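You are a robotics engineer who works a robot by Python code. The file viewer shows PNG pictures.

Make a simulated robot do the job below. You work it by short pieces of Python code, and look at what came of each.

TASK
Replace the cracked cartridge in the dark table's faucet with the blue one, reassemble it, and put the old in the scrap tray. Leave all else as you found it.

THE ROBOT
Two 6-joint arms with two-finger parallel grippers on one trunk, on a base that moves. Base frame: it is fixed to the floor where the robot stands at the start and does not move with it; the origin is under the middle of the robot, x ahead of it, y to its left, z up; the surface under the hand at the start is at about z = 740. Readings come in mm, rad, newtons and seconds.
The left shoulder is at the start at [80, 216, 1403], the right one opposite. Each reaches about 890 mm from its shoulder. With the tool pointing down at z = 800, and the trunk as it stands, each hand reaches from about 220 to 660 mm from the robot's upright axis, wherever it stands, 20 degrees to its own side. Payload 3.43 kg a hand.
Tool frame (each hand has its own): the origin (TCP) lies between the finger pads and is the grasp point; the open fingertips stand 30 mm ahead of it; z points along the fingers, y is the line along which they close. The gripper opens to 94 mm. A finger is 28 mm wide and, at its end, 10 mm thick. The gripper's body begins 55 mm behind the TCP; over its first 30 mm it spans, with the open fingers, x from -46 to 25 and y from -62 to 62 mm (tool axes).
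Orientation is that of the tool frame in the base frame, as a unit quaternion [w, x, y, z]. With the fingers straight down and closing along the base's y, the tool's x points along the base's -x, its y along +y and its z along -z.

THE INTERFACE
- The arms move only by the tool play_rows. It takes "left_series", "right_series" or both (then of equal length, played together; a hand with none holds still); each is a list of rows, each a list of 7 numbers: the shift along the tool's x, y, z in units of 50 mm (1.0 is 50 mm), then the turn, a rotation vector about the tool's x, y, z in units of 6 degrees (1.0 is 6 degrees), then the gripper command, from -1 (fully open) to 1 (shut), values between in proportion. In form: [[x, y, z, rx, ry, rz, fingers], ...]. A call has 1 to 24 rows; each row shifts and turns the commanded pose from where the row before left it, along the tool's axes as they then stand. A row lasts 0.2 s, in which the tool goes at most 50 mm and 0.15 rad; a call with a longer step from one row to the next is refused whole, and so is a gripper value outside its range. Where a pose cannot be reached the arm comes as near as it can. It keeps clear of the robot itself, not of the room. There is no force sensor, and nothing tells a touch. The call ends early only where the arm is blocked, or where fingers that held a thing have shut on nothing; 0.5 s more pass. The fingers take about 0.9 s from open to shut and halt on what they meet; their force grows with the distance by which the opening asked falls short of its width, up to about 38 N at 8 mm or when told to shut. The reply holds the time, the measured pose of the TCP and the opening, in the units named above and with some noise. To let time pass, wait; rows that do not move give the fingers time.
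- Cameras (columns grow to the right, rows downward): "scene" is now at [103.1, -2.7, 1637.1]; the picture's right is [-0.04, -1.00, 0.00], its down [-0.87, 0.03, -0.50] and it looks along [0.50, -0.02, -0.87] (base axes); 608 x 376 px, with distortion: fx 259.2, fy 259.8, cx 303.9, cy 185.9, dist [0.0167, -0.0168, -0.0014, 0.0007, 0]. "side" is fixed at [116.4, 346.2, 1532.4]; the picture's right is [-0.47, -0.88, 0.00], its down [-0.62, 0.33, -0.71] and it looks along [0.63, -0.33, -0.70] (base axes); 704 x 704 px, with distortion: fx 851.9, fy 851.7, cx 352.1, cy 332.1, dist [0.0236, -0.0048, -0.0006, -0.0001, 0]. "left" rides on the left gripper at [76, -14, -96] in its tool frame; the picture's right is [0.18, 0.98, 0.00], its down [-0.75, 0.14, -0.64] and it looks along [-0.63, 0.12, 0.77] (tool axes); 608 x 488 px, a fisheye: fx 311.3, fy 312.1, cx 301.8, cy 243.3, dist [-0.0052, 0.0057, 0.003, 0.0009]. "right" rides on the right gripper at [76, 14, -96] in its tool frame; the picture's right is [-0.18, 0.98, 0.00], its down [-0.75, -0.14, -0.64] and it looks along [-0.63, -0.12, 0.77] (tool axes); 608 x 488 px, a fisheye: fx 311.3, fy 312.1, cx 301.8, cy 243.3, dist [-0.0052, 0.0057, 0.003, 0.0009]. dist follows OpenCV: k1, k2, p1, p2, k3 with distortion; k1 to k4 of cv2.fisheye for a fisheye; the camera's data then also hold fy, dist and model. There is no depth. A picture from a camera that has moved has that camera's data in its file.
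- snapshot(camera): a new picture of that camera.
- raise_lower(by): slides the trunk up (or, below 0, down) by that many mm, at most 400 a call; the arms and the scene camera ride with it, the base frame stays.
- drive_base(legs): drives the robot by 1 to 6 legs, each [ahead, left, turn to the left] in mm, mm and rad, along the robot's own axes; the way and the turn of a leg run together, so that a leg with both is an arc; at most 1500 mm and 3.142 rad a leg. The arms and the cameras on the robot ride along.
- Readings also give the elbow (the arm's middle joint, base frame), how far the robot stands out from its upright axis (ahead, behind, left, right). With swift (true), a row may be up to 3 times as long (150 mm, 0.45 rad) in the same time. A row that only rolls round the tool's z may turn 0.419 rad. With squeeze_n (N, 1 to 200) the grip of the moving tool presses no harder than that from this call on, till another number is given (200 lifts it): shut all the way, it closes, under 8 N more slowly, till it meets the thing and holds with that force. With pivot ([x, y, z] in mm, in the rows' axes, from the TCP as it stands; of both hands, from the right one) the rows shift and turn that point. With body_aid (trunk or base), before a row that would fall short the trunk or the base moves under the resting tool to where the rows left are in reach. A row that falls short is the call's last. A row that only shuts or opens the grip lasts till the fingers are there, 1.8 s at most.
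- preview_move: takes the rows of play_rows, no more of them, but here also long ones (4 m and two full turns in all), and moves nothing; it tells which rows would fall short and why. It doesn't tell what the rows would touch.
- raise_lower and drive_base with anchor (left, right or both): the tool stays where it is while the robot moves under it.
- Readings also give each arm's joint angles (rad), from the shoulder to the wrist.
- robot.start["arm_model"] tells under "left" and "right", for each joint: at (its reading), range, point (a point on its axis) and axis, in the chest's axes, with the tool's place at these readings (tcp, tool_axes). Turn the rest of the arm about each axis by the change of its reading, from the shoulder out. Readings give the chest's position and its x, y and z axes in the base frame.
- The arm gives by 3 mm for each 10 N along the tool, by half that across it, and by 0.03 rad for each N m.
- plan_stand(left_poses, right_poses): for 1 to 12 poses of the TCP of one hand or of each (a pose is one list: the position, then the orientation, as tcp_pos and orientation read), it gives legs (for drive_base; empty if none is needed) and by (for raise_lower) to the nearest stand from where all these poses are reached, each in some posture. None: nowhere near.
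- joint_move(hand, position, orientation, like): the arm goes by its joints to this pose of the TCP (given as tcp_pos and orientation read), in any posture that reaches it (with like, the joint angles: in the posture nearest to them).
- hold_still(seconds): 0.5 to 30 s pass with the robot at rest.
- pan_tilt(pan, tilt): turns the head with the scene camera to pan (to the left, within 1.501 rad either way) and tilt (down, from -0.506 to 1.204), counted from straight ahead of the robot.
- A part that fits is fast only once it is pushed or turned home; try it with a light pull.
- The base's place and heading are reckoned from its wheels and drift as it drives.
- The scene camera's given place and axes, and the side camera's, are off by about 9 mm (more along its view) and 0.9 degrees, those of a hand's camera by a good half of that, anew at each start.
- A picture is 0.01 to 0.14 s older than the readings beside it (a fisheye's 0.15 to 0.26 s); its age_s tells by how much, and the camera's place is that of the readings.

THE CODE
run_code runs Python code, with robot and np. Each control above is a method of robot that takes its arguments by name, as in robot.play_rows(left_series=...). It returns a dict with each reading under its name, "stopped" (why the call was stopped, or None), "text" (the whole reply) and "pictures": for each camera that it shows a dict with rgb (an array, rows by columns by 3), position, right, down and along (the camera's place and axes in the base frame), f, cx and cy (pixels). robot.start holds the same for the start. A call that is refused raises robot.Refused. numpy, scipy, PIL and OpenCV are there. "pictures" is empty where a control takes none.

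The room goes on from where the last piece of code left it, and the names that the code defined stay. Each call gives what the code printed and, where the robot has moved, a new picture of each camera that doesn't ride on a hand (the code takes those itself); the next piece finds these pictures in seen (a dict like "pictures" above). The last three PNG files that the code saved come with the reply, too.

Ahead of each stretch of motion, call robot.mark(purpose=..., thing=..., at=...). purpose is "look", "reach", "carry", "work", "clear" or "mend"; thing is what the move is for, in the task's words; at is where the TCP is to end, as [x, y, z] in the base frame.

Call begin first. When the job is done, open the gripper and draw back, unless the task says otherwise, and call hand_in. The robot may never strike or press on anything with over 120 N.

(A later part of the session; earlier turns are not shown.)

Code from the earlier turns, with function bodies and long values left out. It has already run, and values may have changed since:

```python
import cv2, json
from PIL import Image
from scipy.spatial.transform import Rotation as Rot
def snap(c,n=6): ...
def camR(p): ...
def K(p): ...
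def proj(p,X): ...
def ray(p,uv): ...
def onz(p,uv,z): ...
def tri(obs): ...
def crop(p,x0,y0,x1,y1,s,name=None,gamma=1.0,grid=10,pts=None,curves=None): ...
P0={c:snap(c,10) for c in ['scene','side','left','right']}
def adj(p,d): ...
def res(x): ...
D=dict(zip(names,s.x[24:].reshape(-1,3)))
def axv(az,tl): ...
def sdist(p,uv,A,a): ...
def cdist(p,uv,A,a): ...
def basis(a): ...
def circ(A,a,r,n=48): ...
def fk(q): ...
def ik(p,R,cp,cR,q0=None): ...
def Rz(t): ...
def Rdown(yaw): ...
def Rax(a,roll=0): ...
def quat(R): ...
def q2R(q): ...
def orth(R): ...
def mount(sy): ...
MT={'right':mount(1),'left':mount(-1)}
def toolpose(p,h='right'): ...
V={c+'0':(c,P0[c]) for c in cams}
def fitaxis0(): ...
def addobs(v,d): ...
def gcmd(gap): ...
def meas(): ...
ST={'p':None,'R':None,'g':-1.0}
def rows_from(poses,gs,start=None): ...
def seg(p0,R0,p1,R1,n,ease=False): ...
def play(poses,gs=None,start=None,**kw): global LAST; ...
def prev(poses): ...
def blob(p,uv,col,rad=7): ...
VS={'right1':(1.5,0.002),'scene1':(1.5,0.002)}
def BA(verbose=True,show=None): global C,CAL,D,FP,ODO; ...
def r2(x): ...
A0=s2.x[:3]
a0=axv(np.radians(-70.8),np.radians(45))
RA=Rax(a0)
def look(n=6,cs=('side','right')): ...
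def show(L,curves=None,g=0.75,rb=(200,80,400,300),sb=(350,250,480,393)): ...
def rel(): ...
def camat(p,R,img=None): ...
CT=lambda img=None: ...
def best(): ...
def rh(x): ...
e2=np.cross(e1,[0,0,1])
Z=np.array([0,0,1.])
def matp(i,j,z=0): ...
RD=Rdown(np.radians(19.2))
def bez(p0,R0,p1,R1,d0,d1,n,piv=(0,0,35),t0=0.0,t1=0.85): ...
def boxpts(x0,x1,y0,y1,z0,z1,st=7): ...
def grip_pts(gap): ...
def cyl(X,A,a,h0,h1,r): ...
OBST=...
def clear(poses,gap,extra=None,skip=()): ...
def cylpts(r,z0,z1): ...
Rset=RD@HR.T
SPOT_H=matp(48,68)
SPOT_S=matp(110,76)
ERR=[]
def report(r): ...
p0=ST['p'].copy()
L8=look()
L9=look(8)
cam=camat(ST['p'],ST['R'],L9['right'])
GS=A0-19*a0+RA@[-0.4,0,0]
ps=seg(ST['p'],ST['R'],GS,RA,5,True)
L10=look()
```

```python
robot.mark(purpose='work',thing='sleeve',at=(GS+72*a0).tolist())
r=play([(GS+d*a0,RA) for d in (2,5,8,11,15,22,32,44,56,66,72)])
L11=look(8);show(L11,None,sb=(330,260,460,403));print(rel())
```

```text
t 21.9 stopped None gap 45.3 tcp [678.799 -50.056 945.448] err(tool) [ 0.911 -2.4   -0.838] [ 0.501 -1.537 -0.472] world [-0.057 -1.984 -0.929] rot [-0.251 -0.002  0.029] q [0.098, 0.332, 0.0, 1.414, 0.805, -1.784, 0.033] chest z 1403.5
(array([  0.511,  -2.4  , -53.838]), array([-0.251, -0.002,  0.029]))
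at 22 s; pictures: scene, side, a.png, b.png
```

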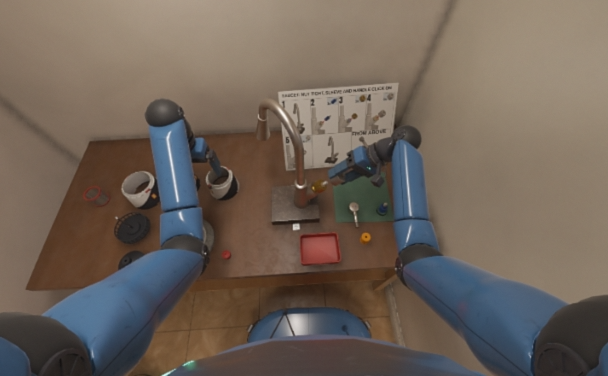

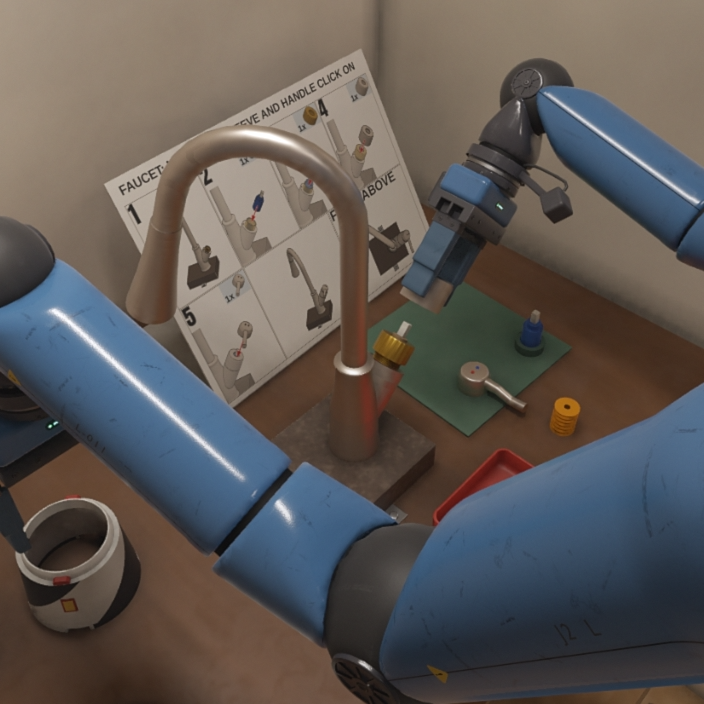

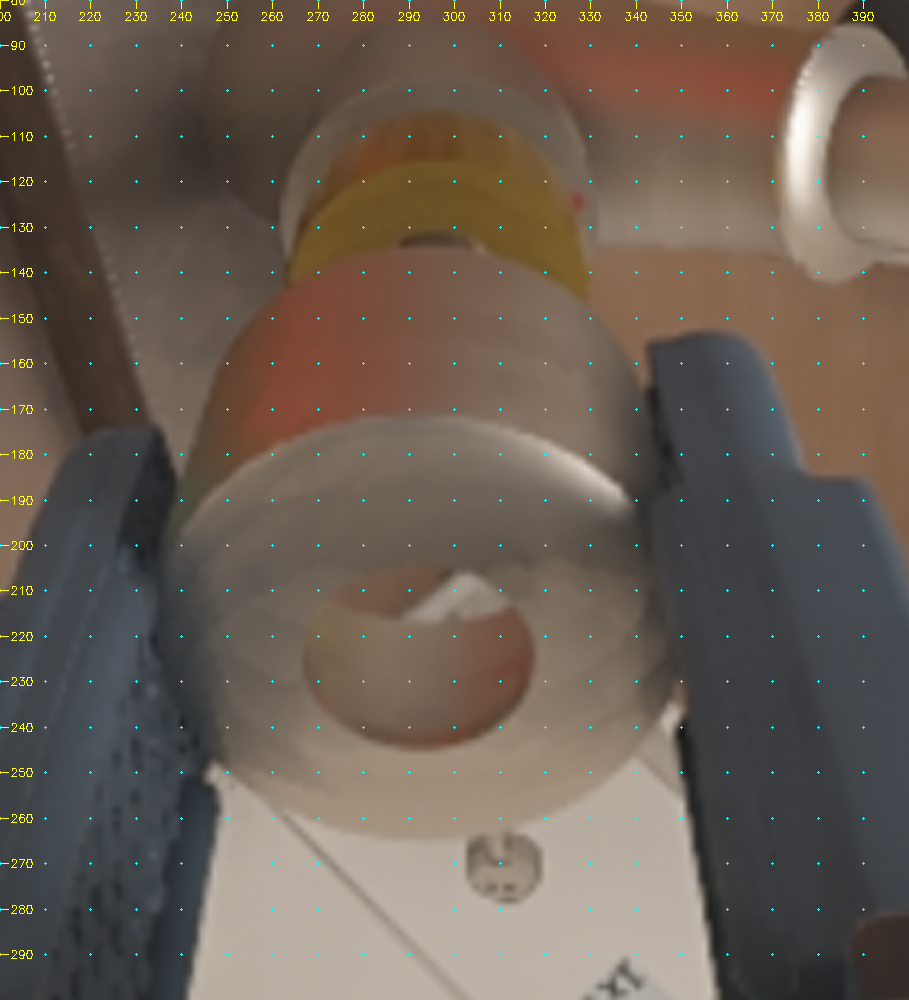

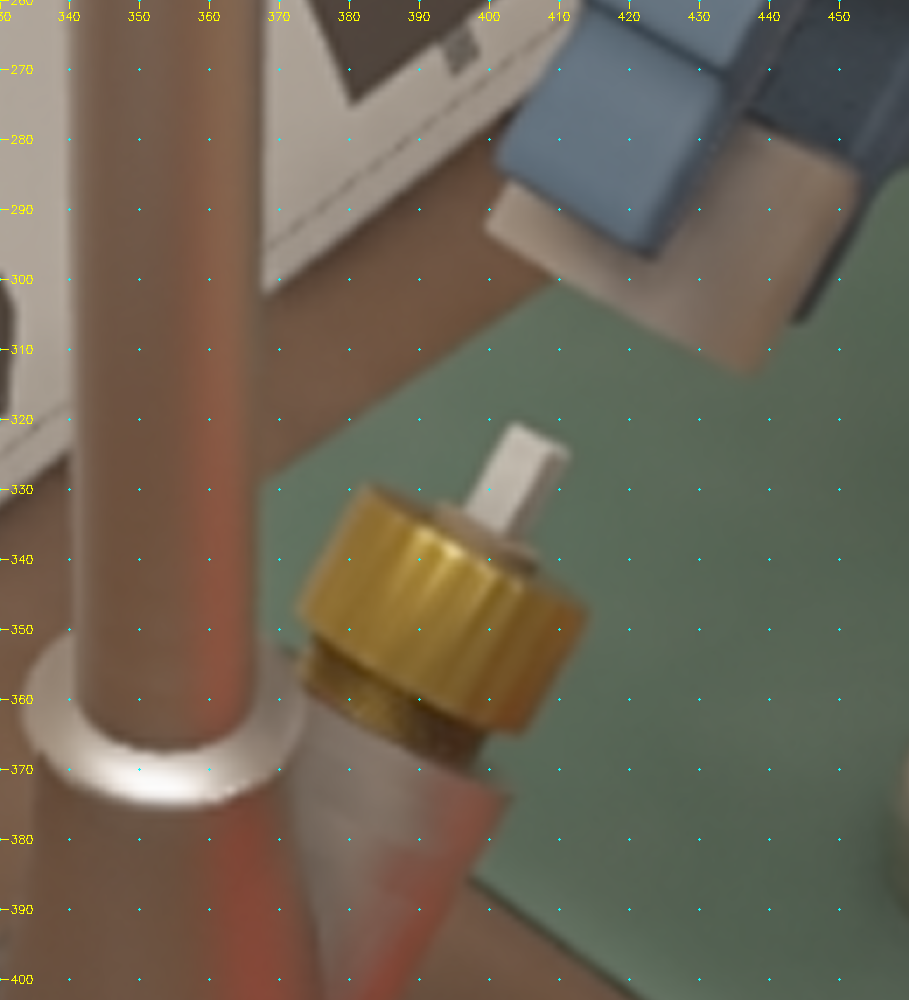

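```python
def hr(p,uv,A=None,a=None):
    A=A0 if A is None else A;a=a0 if a is None else a
    v=ray(p,uv);n=np.cross(v,a);n/=np.linalg.norm(n);x=np.linalg.solve(np.stack([a,n,-v],1),p['position']-A);return x[:2]
for n,uv in dict(nt1=(382.5,329.3),nt2=(414.7,347),nb1=(372.5,347.5),nb2=(404.7,365.3),sh=(403.3,373.5),sb1=(399.3,293),sb2=(437.7,314),st1=(403.7,320.5),st2=(411.6,324.5),th1=(372.7,357.3),th2=(397.3,370),ct1=(393.3,332),ct2=(407.3,339.5)).items(): print(n,hr(L11['side'],uv))
print('sleeve bottom in tool z:',[(z,round(cdist(CT(),(293,134.3),np.array([0,0,z]),Z),2)) for z in (36,38,40,42)])
print('hole centre',[(z,onz(CT(),(292.2,224.6),z)) for z in (4,5,6)])
```

```text
nt1 [-29.484 -19.11 ]
nt2 [-29.038  20.15 ]
nb1 [-51.918 -18.886]
nb2 [-51.509  20.548]
sh [-59.957  23.591]
sb1 [ 13.208 -22.47 ]
sb2 [13.719 24.002]
st1 [-10.113  -3.998]
st2 [-9.695  5.43 ]
th1 [-61.09  -13.532]
th2 [-59.908  16.157]
ct1 [-26.338  -7.625]
ct2 [-25.963   9.336]
sleeve bottom in tool z: [(36, np.float64(24.58)), (38, np.float64(23.83)), (40, np.float64(23.09)), (42, np.float64(22.35))]
hole centre [(4, array([-0.068,  0.139,  4.   ])), (5, array([-0.803, -0.034,  5.   ])), (6, array([-1.537, -0.207,  6.   ]))]
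at 22 s; pictures: none, as the robot has not moved
```

```python
OBST['branch']=(A0,a0,-130,-60,23.5);OBST['nut']=(A0,a0,-60,-29,20)
pS=SPOT_S+39.2*Z
ps=bez(ST['p'],ST['R'],pS+4*Z,RD,25*a0+25*e2,110*Z,13,piv=(0,0,40))+[(pS+1.2*Z,RD),(pS,RD)]
clear(ps,46,cylpts(23.3,4,40));prev(ps)
for roll in range(-165,170,30): print(roll,end=' ');clear([(A0-19*a0,Rax(a0,np.radians(roll)))],52,skip=('blue','spool','handle'))
```

```text
clear {'tube': (76.8, 0), 'col': (71.5, 0), 'branch': (66.9, 11), 'stem': (29.7, 0), 'blue': (51.1, 14), 'spool': (95.2, 14), 'handle': (18.2, 10), 'nut': (47.2, 10)} max step 21.42087496840578 0.0816502994327825
every row is in reach
-165 clear {'tube': (16.4, 0), 'col': (6.4, 0), 'branch': (11.3, 0), 'stem': (20.0, 0), 'nut': (6.1, 0)} max step 72.00111110253783 2.8797932657906435
-135 clear {'tube': (22.4, 0), 'col': (12.4, 0), 'branch': (11.3, 0), 'stem': (20.0, 0), 'nut': (6.1, 0)} max step 72.00111110253783 2.356194490192345
-105 clear {'tube': (36.4, 0), 'col': (24.6, 0), 'branch': (11.3, 0), 'stem': (20.0, 0), 'nut': (6.1, 0)} max step 72.00111110253783 1.8325957145940466
-75 clear {'tube': (35.4, 0), 'col': (23.6, 0), 'branch': (11.3, 0), 'stem': (20.0, 0), 'nut': (6.1, 0)} max step 72.00111110253783 1.3089969389957472
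-45 clear {'tube': (21.4, 0), 'col': (11.4, 0), 'branch': (11.3, 0), 'stem': (20.0, 0), 'nut': (6.1, 0)} max step 72.00111110253783 0.7853981633974483
-15 clear {'tube': (16.7, 0), 'col': (6.7, 0), 'branch': (11.3, 0), 'stem': (20.0, 0), 'nut': (6.1, 0)} max step 72.00111110253783 0.26179938779914935
15 clear {'tube': (16.4, 0), 'col': (6.4, 0), 'branch': (11.3, 0), 'stem': (20.0, 0), 'nut': (6.1, 0)} max step 72.00111110253783 0.26179938779914935
45 clear {'tube': (22.4, 0), 'col': (12.4, 0), 'branch': (11.3, 0), 'stem': (20.0, 0), 'nut': (6.1, 0)} max step 72.00111110253783 0.7853981633974483
75 clear {'tube': (36.4, 0), 'col': (24.6, 0), 'branch': (11.3, 0), 'stem': (20.0, 0), 'nut': (6.1, 0)} max step 72.00111110253783 1.3089969389957472
105 clear {'tube': (35.4, 0), 'col': (23.6, 0), 'branch': (11.3, 0), 'stem': (20.0, 0), 'nut': (6.1, 0)} max step 72.00111110253783 1.8325957145940466
135 clear {'tube': (21.4, 0), 'col': (11.4, 0), 'branch': (11.3, 0), 'stem': (20.0, 0), 'nut': (6.1, 0)} max step 72.00111110253783 2.356194490192345
165 clear {'tube': (16.7, 0), 'col': (6.7, 0), 'branch': (11.3, 0), 'stem': (20.0, 0), 'nut': (6.1, 0)} max step 72.00111110253783 2.8797932657906435
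at 22 s; pictures: scene, side
```

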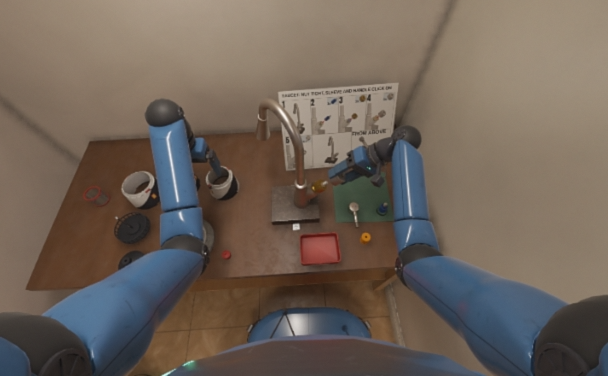

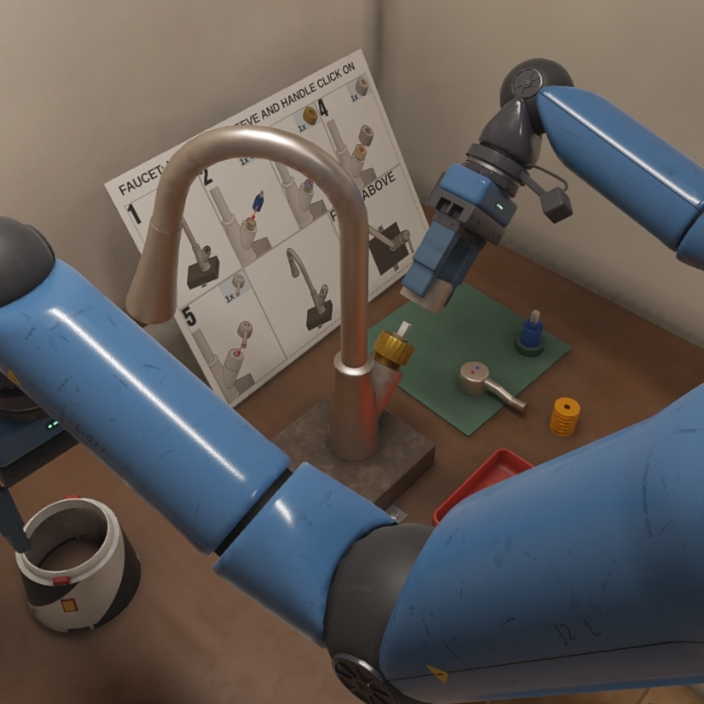

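```python
robot.mark(purpose='carry',thing='sleeve',at=pS.tolist())
r=play(ps)
L12=look(4)
robot.mark(purpose='clear',thing='sleeve',at=pS.tolist())
r=play([(pS,RD)],gcmd(62))
L13=look(4)
a=crop(L12['right'],200,100,400,300,3.5,None,0.75,grid=20);b=crop(L13['right'],200,100,400,300,3.5,None,0.75,grid=20)
Image.fromarray(np.hstack([a,b])).save('a.png')
OBST['sleeve']=(SPOT_S,Z,0,36,23.4)
def bezroll(p0,R0,p1,R1,r0,r1,d0,d1,n,piv=(0,0,30),t0=0.,t1=.9,w0=0.1,w1=1.0):
    # R0,R1: orientations without the roll; r0,r1 rolls in degrees
    ps=bez(p0,R0,p1,R1,d0,d1,n,piv,t0,t1);out=[]
    for i,(p,R) in enumerate(ps):
        w=np.clip(((i+1)/n-w0)/(w1-w0),0,1);out.append((p,R@Rz(np.radians(r0+(r1-r0)*w))))
    return out
ps=bezroll(ST['p'],RD,A0+20*a0,RA,0,160,110*Z,40*a0+15*e2,22,t0=.15,t1=.95,w0=0.05)
clear(ps,60);prev(ps)
```

```text
t 25.2 stopped None gap 45.3 tcp [ 731.174 -102.847  782.883] err(tool) [ 0.405  0.21  -0.683] [ 0.287 -1.052 -0.4  ] world [-0.188 -0.511  0.542] rot [-0.288 -0.115 -0.121] q [-0.061, 0.482, 0.0, 0.85, 0.005, -1.33, 0.024] chest z 1402.9
t 26.0 stopped None gap 62.2 tcp [ 730.473 -102.38   781.166] err(tool) [0.912 0.882 1.034] [-0.905  0.545  2.   ] world [-0.238  0.672 -1.517] rot [-0.278 -0.1   -0.04 ] q [-0.063, 0.476, 0.0, 0.853, 0.003, -1.33, 0.026] chest z 1402.8
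clear {'tube': (41.0, 21), 'col': (36.8, 21), 'branch': (50.4, 21), 'stem': (21.7, 18), 'blue': (53.1, 3), 'spool': (98.5, 0), 'handle': (28.1, 4), 'nut': (21.5, 21), 'sleeve': (5.6, 3)} max step 12.623804801740734 0.14309383815750967
every row is in reach
at 26 s; pictures: scene, side, a.png
```

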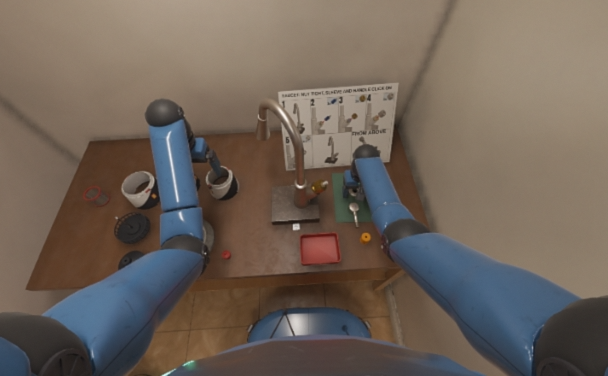

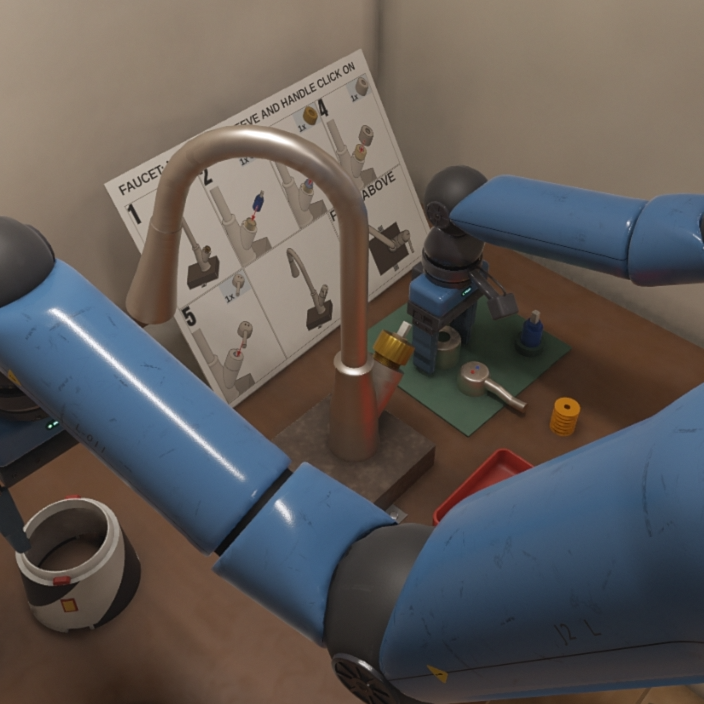

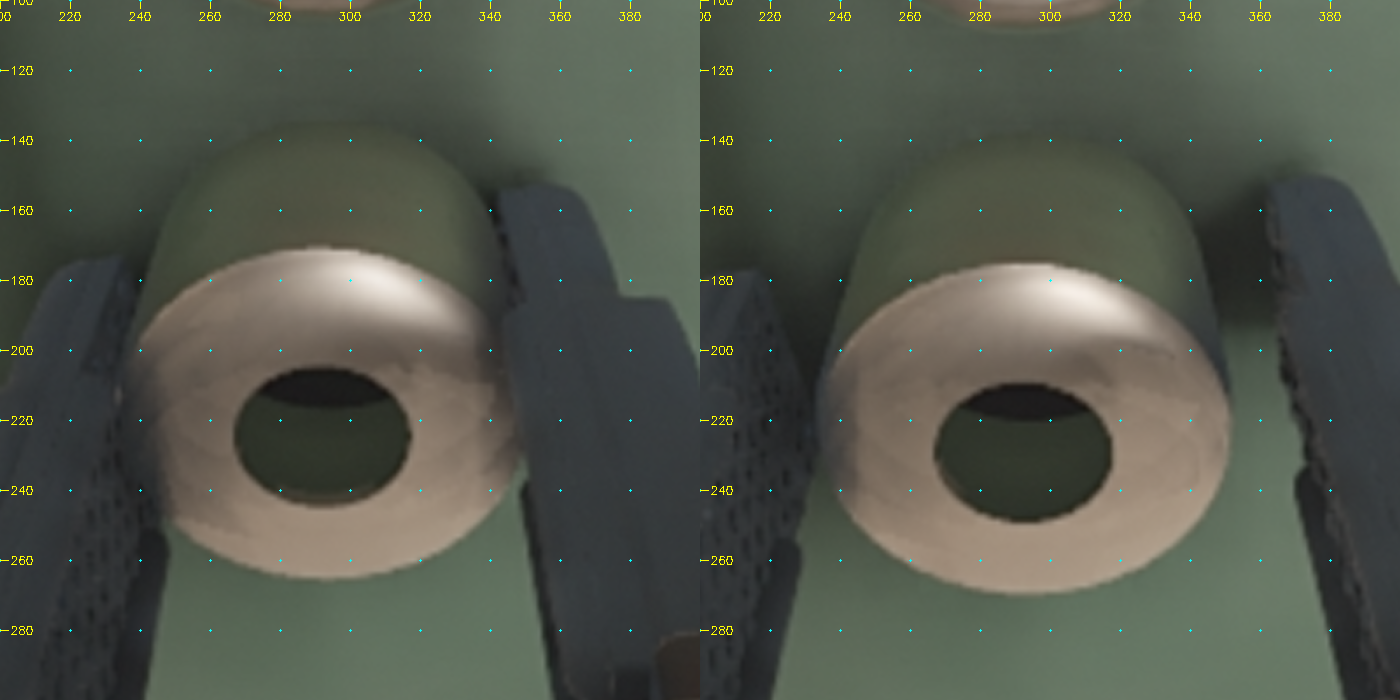

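```python
robot.mark(purpose='reach',thing='nut',at=(A0-18*a0).tolist())
r=play(ps,[gcmd(62)]*10+[gcmd(52)]*12)
L14=look(8);T14=(ST['p'].copy(),ST['R'].copy())
cam=camat(ST['p'],ST['R'],L14['right'])
crop(cam,200,70,380,230,6,'a.png',0.75,curves=[proj(cam,circ(A0-29.3*a0,a0,19.7)),proj(cam,circ(A0-60*a0,a0,23.3))])
crop(cam,0,0,608,400,2.5,'b.png',0.8,grid=20,pts=proj(cam,np.array(list(D.values()))))
crop(L14['side'],340,260,470,400,7,'c.png',0.75)
```

```text
t 30.8 stopped None gap 52.2 tcp [672.886 -25.511 922.555] err(tool) [1.576 1.45  0.115] [ 0.013  0.797 -0.012] world [ 1.238 -0.117 -0.591] rot [ 0.369 -0.027  0.132] q [0.047, 0.325, 0.0, 1.347, 0.796, -1.702, 2.812] chest z 1402.9
at 31 s; pictures: scene, side, a.png, b.png, c.png
```

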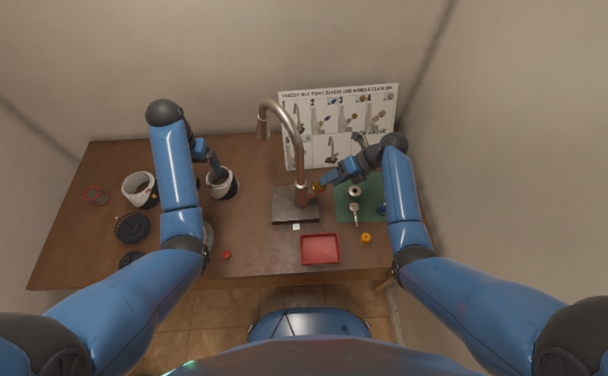

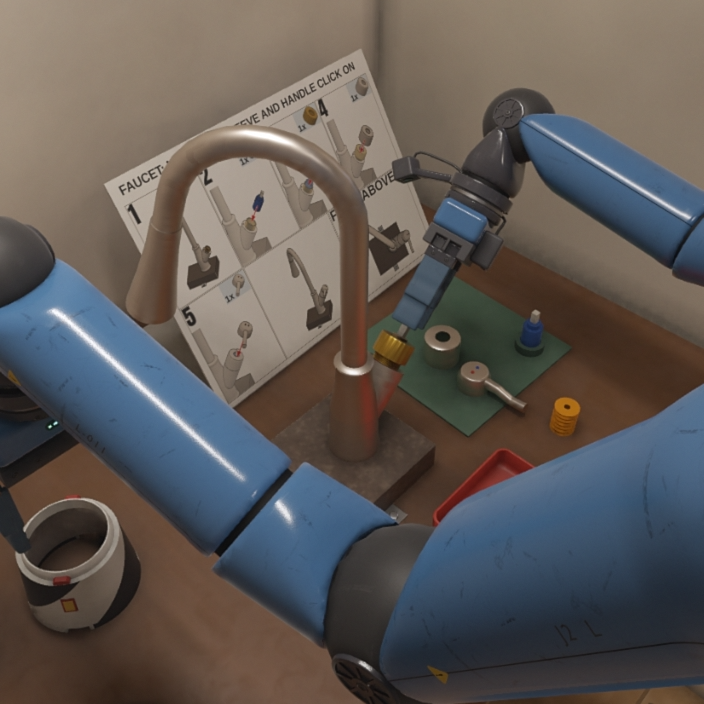

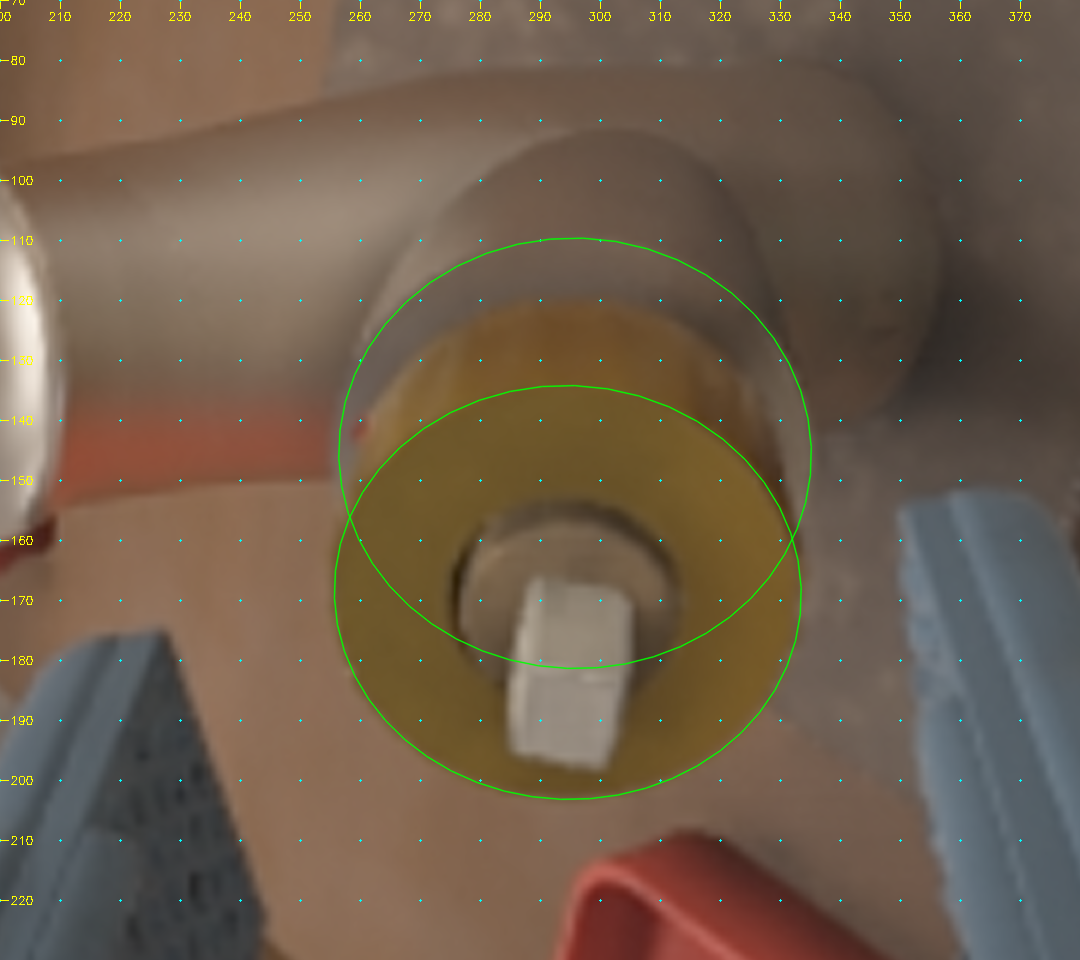

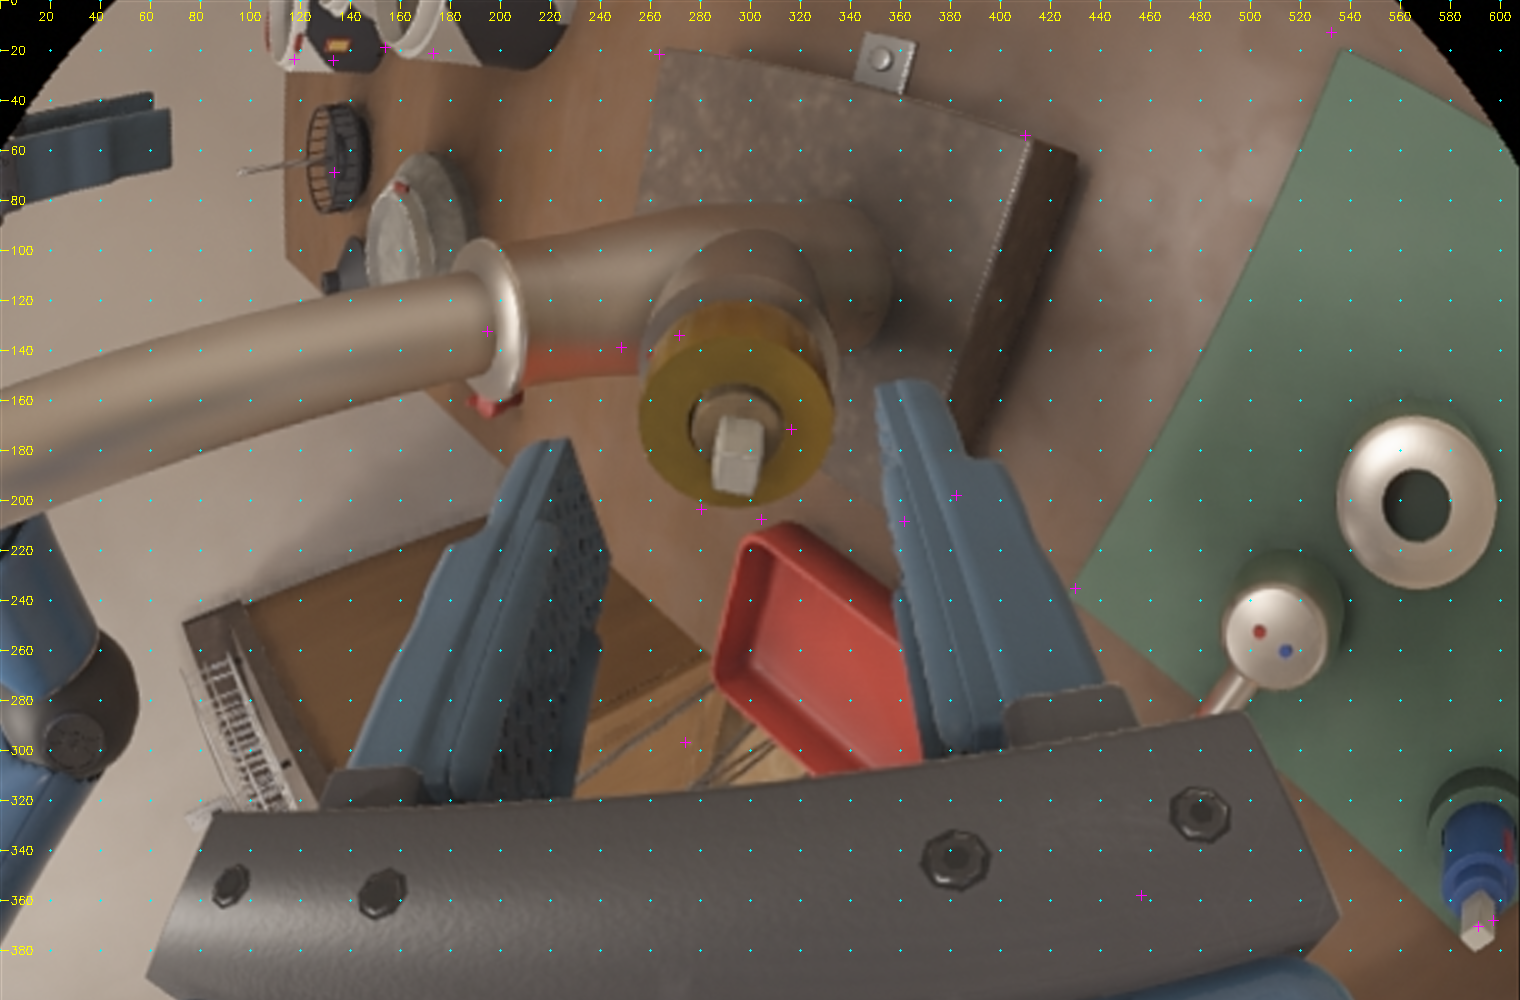

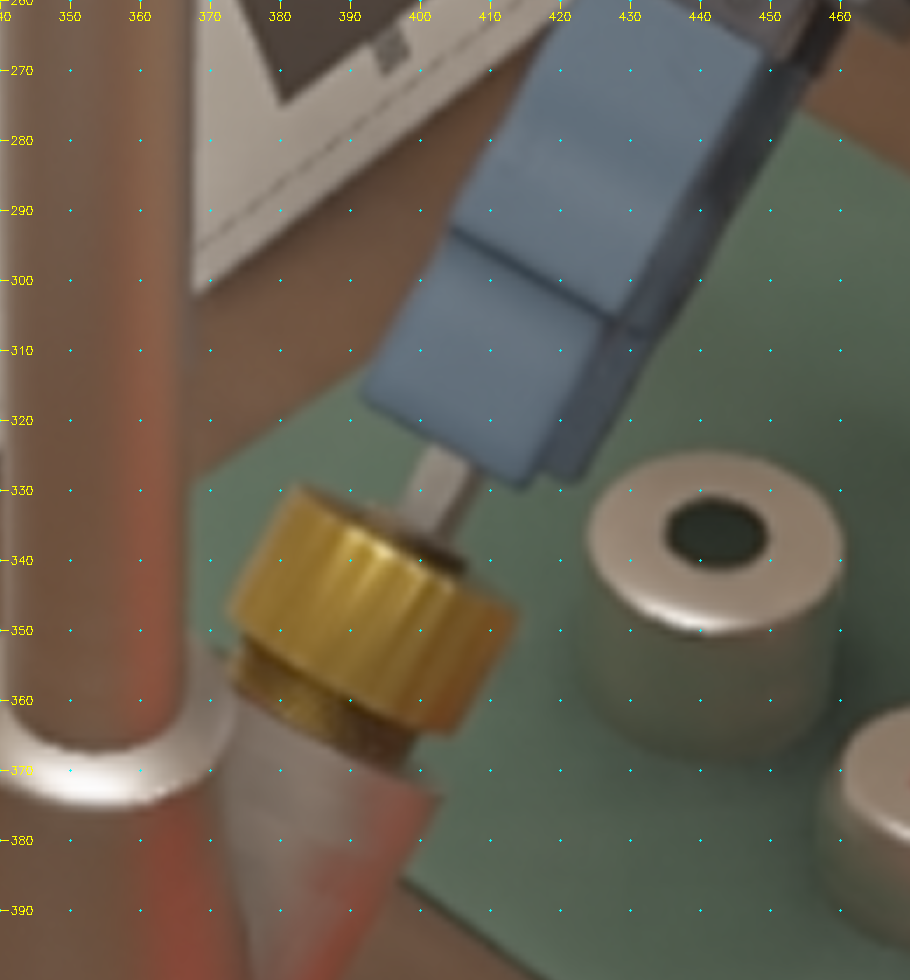

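```python
def montage(cam,pts,name,half=12,s=11,cols=5):
    tiles=[]
    for n,uv in pts.items():
        x0,y0=int(uv[0])-half,int(uv[1])-half
        t=crop(cam,x0,y0,x0+2*half,y0+2*half,s,None,0.7,grid=5);cv2.putText(t,n,(100,2*half*s-6),0,0.6,(255,255,255),1);tiles.append(t)
    while len(tiles)%cols: tiles.append(np.zeros_like(tiles[0]))
    Image.fromarray(np.vstack([np.hstack(tiles[i:i+cols]) for i in range(0,len(tiles),cols)])).save(name)
montage(L14['right'],dict(bTFL=(266,19),bTFR=(412,55),matD=(536,19),matA=(426,238),stem=(591,374),y3=(135,18),hred=(504,252),hblue=(514,260),ost=(293,190),shole=(566,202)),'a.png')
c9=camat(A0+26*a0,RA,L9['right'])
montage(c9,{n:proj(c9,D[n])[0] for n in ['bTNR','bBNR','bTFR','bTNL','matA','matC','cardBL','y3','r3']}|{'ost':(294,183)},'b.png')
montage(L14['side'],dict(hred=(473,371),hblue=(478,367),shole=(442,336)),'c.png')
```

```text
at 31 s; pictures: a.png, b.png, c.png
```

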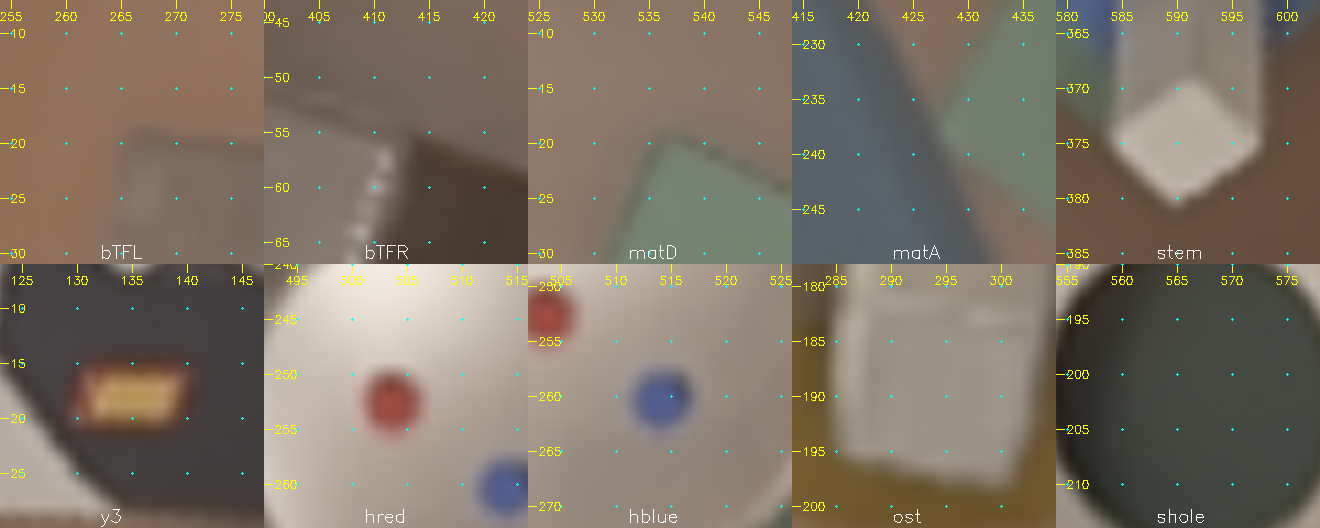

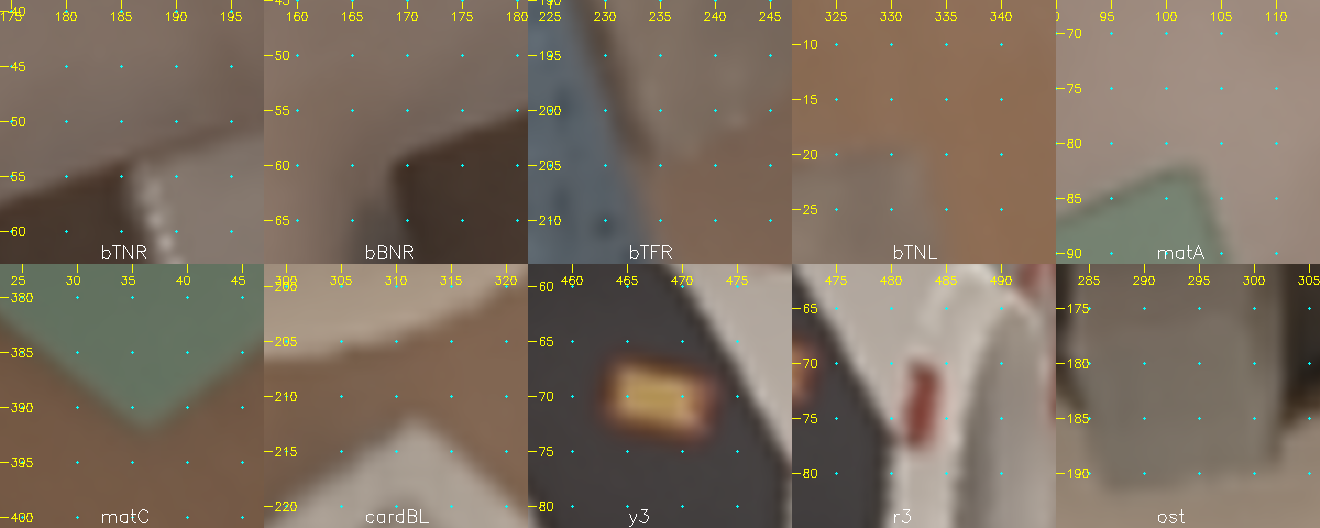

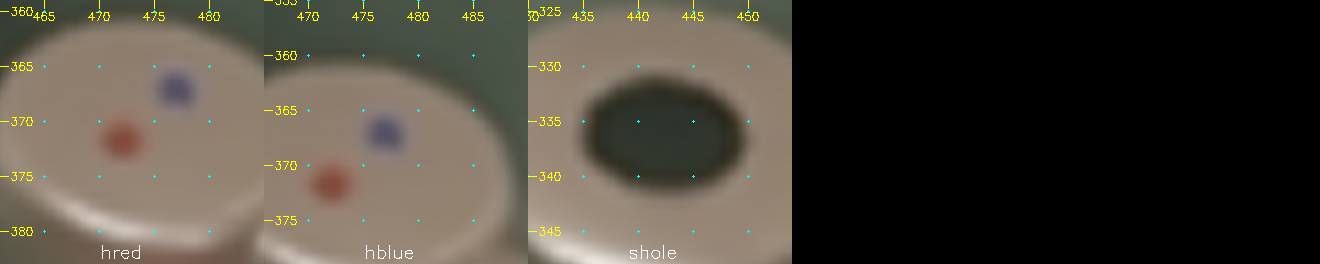

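```python
def unadj(q,d):
    R=camR(q)@Rot.from_rotvec(d[3:]).as_matrix().T;p=dict(q);p['position']=q['position']-R@d[:3];p['right'],p['down'],p['along']=R.T;return p
CAL_old={k:v.copy() for k,v in CAL.items()}
def rawcam(L,pos=None,cal=None):
    p=unadj(L['right'],(cal or CAL)['right'])
    if pos is not None: p['position']=p['position']+pos-toolpose(p)[0]
    return p
V['r9']=('right',rawcam(L9,A0+26*a0+0.6*np.array([0.205,0.338,-0.453])))
V['r14']=('right',rawcam(L14,T14[0]+0.6*np.array([1.238,-0.117,-0.591])))
V['r8']=('right',rawcam(L8,p0-7*Z+0.6*np.array([0.487,-0.19,-1.127])))
V['r13']=('right',rawcam(L13,pS+0.6*np.array([-0.238,0.672,-1.517])))
for v in ('r9','r14','r8','r13'): VS[v]=(0.5,0.0015)
for v in ('right0','right2','left0'): VS[v]=(0.7,0.0015)
addobs('r14',dict(bTFL=(265,18.5),bTFR=(412.6,55.1),matD=(535.8,18.7),matA=(427,238),stem=(590.7,374.9),y3=(135.2,18.1),hred=(503.6,252.6),hblue=(514.2,260.3),ost=(293.6,190.1),shole=(566.4,201.8)))
addobs('r9',dict(bTNR=(185.8,53.3),bBNR=(168,59.5),bTFR=(236.5,205.5),bTNL=(332.3,19),matA=(102.6,81.8),matC=(36.3,392.5),cardBL=(311.8,211.8),y3=(467.7,70.2),r3=(482.7,74),ost=(293.8,183.5)))
addobs('side2',dict(hred=(472.1,371.8),hblue=(477,367.2),shole=(442.3,336.3),ost=(407.4,322.8)))
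addobs('r8',dict(hblue=(275.2,203.1),hred=(300.2,199.3)))
addobs('r13',dict(shole=(292.3,228.2)))
BA(show=['matA','ost','stem','hred','hblue','shole','red','blue','ring'])
print('ost rel',RA.T@(D['ost']-A0),'dots',RA.T@((D['red']+D['blue'])/2-A0))
for a,b in [('matA','matB'),('matB','matC'),('bTNL','bTNR'),('bTNR','bTFR'),('red','blue'),('hred','hblue')]:
    v=D[b]-D[a]; print(a,b,np.linalg.norm(v),np.degrees(np.arctan2(v[1],v[0])),np.degrees(np.arcsin(v[2]/np.linalg.norm(v))))
```

```text
cost 118.18854503892884 fing [13.754  0.926 29.627] odo [ 0.076  0.284 -0.001]
side [-3.675  7.932 -2.654] [ 0.399 -0.029 -0.042] +- [1.914 1.749 1.244] [0.103 0.117 0.086]
scene [-6.032 -2.993 25.959] [ 0.182 -1.045 -0.19 ] +- [3.15  3.006 2.133] [0.183 0.188 0.106]
left [1.075 1.983 2.068] [-0.151 -0.286 -0.198] +- [0.444 0.535 0.741] [0.166 0.145 0.098]
right [3.193 0.742 6.936] [-0.637  0.383 -0.438] +- [0.266 0.365 0.59 ] [0.082 0.098 0.082]
  scene0 [-0.033  0.016  0.015] [-0.017 -0.016 -0.016]
  left0 [ 0.295  0.14  -0.654] [-0.011 -0.006 -0.016]
  right0 [ 0.716 -0.349 -0.464] [0.019 0.054 0.056]
  right1 [-2.102  0.914  3.955] [ 0.056 -0.148  0.368]
  scene1 [ 0.367 -0.675 -0.019] [0.079 0.028 0.056]
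  right2 [-0.108  0.99  -0.294] [-0.086 -0.268 -0.174]
  r9 [-0.585  0.202  0.225] [ 0.058 -0.029  0.144]
  r14 [-0.381 -0.173 -0.397] [-0.081  0.614 -0.982]
  r8 [ 0.782 -0.439 -0.038] [0.026 0.039 0.006]
  r13 [-0.112 -0.304 -0.018] [ 0.018 -0.007  0.   ]
matA [605.167 -62.27  744.481] +- [0.402 0.422 0.781]
stem [ 691.888 -212.753  804.767] +- [0.519 0.546 0.763]
blue [668.435 -18.147 907.611] +- [0.408 0.442 0.624]
red [666.118 -11.091 914.546] +- [0.412 0.462 0.619]
ring [635.768  73.757 907.19 ] +- [1.004 0.811 1.143]
hred [ 668.45  -107.132  771.21 ] +- [0.442 0.401 0.84 ]
hblue [ 671.981 -116.56   771.256] +- [0.454 0.423 0.842]
ost [664.256  -5.832 901.014] +- [0.377 0.441 0.584]
shole [ 730.774 -102.622  779.623] +- [0.478 0.384 0.871]
[('matA', 'right0', [1.0, -0.2]), ('finger-11', 'right0', [-0.4, -1.5])]
ost rel [-0.298 -0.907 10.495] dots [-0.261 -0.36  -3.192]
matA matB 207.79174433191585 -73.2806916368657 0.0024674797441424645
matB matC 207.95124539774233 16.691937012748273 0.01744398456687943
bTNL bTNR 167.6166450947964 -70.79925628475026 0.009319312949730138
bTNR bTFR 138.48061755880613 19.13672824734598 -0.010509923496651601
red blue 10.16066056829733 -71.82178207266368 -43.0373334761832
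hred hblue 10.067699642688822 -69.46814069189732 0.26261112111237483
at 31 s; pictures: none, as the robot has not moved
```

```python
for i in range(4):
    p=robot.snapshot(camera='right')['pictures']['right'];p['rgb']=p['rgb'].astype(np.float32)
    print(p['age_s'],blob(p,(503.6,252.6),'r',7),blob(p,(514,260),'b',7),toolpose(p)[0],np.degrees(Rot.from_matrix(ST['R'].T@toolpose(p)[1]).as_rotvec()))
print(L14['right']['age_s'],blob(L14['right'],(503.6,252.6),'r',7))
print(LAST['text'])
```

```text
0.221 (np.float64(503.62472810523025), np.float64(252.9251199279801)) (np.float64(513.993921134972), np.float64(260.4607904486381)) [672.886 -25.511 922.555] [ 0.369 -0.027  0.132]
0.221 (np.float64(503.6285390713477), np.float64(252.9445073612684)) (np.float64(514.0023091575382), np.float64(260.4803691626146)) [672.886 -25.511 922.555] [ 0.369 -0.027  0.132]
0.221 (np.float64(503.59901150026263), np.float64(252.90592728286344)) (np.float64(513.9933452861281), np.float64(260.482758468697)) [672.886 -25.511 922.555] [ 0.369 -0.027  0.132]
0.221 (np.float64(503.6322833271477), np.float64(252.90984236724734)) (np.float64(514.0175584392783), np.float64(260.4650207331151)) [672.886 -25.511 922.555] [ 0.369 -0.027  0.132]
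0.221 (np.float64(503.6193442073784), np.float64(252.91451063353395))
clock: 30.8
left_tcp_pos: [565.5, 362.5, 985.3]
left_orientation: [0.0, -0.15, 0.989, 0.001]
left_finger_gap: 94.0
left_joint angles: [0.197, 0.428, 0.0, 1.583, 0.0, -2.009, -0.197]
left_elbow: [297.9, 214.7, 1085.7]
right_tcp_pos: [671.3, -26.1, 922.7]
right_orientation: [-0.385, 0.869, 0.31, 0.001]
right_finger_gap: 52.2
right_joint angles: [0.047, 0.325, 0.0, 1.347, 0.796, -1.702, 2.812]
right_elbow: [412.1, -241.2, 1071.9]
right joints allow a turn about the tool's z of: [0.175, -5.76]
trunk travel left (down, up): [-734.0, 106.0]
robot x, y, heading: [125.9, -101.6, 0.297]
stands out: [649.0, 404.0, 373.0, 371.0]
chest position: [125.3, -100.8, 1402.9]
chest axes: [[0.9546, 0.2978, -0.0001], [-0.2978, 0.9546, -0.0001], [0.0, 0.0001, 1.0]]
head pan, tilt: [-0.037, 1.051]
at 31 s; pictures: none, as the robot has not moved
```

```python
def rawat(p,R,img):
    c,Rm=MT['right'];q=dict(P0['right']);q['position']=p+R@c;q['right'],q['down'],q['along']=(R@Rm).T;q['rgb']=img['rgb'];return q
p_,R_=toolpose(V['r14'][1]);V['r14']=('right',rawat(p_,R_@Rz(np.radians(-1.15)),L14['right']));VS['r14']=(0.6,0.002)
BA(show=['matA','ost','stem','hred','hblue','shole','red','blue','ring'])
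print('ost rel',RA.T@(D['ost']-A0),'dots',RA.T@((D['red']+D['blue'])/2-A0))
print('mean err world',np.mean([e for _,e in ERR],0))
```

```text
cost 81.2507397969653 fing [13.708  0.846 29.551] odo [0.021 0.279 0.001]
side [-2.853  7.799 -2.659] [ 0.386 -0.082 -0.113] +- [1.858 1.724 1.237] [0.101 0.113 0.086]
scene [-6.011 -3.454 25.801] [ 0.156 -1.042 -0.218] +- [3.139 3.022 2.13 ] [0.184 0.187 0.105]
left [1.102 2.024 2.28 ] [-0.138 -0.296 -0.209] +- [0.441 0.534 0.729] [0.165 0.144 0.098]
right [3.441 0.958 7.223] [-0.557  0.292 -0.439] +- [0.244 0.365 0.581] [0.082 0.089 0.077]
  scene0 [-0.032  0.014  0.014] [-0.016 -0.014 -0.013]
  left0 [ 0.275  0.124 -0.631] [-0.009 -0.007 -0.019]
  right0 [ 0.799 -0.208 -0.814] [-0.007  0.073  0.041]
  right1 [-2.005  1.052  3.794] [ 0.012 -0.055  0.28 ]
  scene1 [ 0.349 -0.669  0.019] [0.075 0.021 0.041]
  right2 [-0.076  1.028 -0.31 ] [-0.084 -0.219 -0.231]
  r9 [-0.483  0.206  0.228] [ 0.066 -0.001  0.089]
  r14 [-0.135  0.021 -0.174] [-0.096  0.244 -0.216]
  r8 [ 0.697 -0.373 -0.034] [0.022 0.036 0.006]
  r13 [-0.122 -0.277 -0.017] [ 0.016 -0.007  0.   ]
matA [605.287 -62.301 744.301] +- [0.4   0.417 0.768]
stem [ 692.176 -212.699  804.9  ] +- [0.5   0.543 0.759]
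blue [668.519 -18.035 907.679] +- [0.405 0.44  0.616]
red [666.198 -10.977 914.604] +- [0.409 0.457 0.611]
ring [635.82   73.678 906.999] +- [1.004 0.806 1.13 ]
hred [ 668.664 -107.14   771.116] +- [0.431 0.395 0.831]
hblue [ 672.199 -116.57   771.146] +- [0.443 0.416 0.832]
ost [664.147  -5.931 901.406] +- [0.376 0.426 0.569]
shole [ 730.954 -102.541  779.536] +- [0.473 0.381 0.867]
[('matA', 'right0', [0.9, -0.2]), ('finger-11', 'right0', [-0.4, -1.6])]
ost rel [-0.163 -0.671 10.177] dots [-0.376 -0.259 -3.18 ]
mean err world [ 0.142 -0.237 -0.487]
at 31 s; pictures: none, as the robot has not moved
```

```python
A0=A0+RA@[-0.25,-0.45,0];ZM=744.3
_rf=rows_from
def rows_from(poses,gs,start=None): return [[round(x,8)+0.0 for x in r] for r in _rf(poses,gs,start)]
def RR(deg): return Rax(a0,np.radians(deg))
GN=A0-18.5*a0
ps=seg(ST['p'],ST['R'],GN,RR(160),4,True)
r=play(ps+[(GN,RR(160))]*2,[gcmd(52)]*4+[1,1])
L15=look();show(L15,None,sb=(330,270,460,413));print(rel())
```

```text
t 33.1 stopped None gap 39.8 tcp [663.388  -0.201 894.257] err(tool) [0.58  1.565 0.735] [ 1.63  -0.311  0.392] world [ 1.101  0.647 -0.548] rot [ 0.35  -0.026  0.16 ] q [-0.01, 0.325, 0.0, 1.262, 0.791, -1.599, 2.791] chest z 1402.9
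(array([-1.08 , -1.272, 19.235]), array([  0.123,   0.483, 160.16 ]))
at 33 s; pictures: scene, side, a.png, b.png
```

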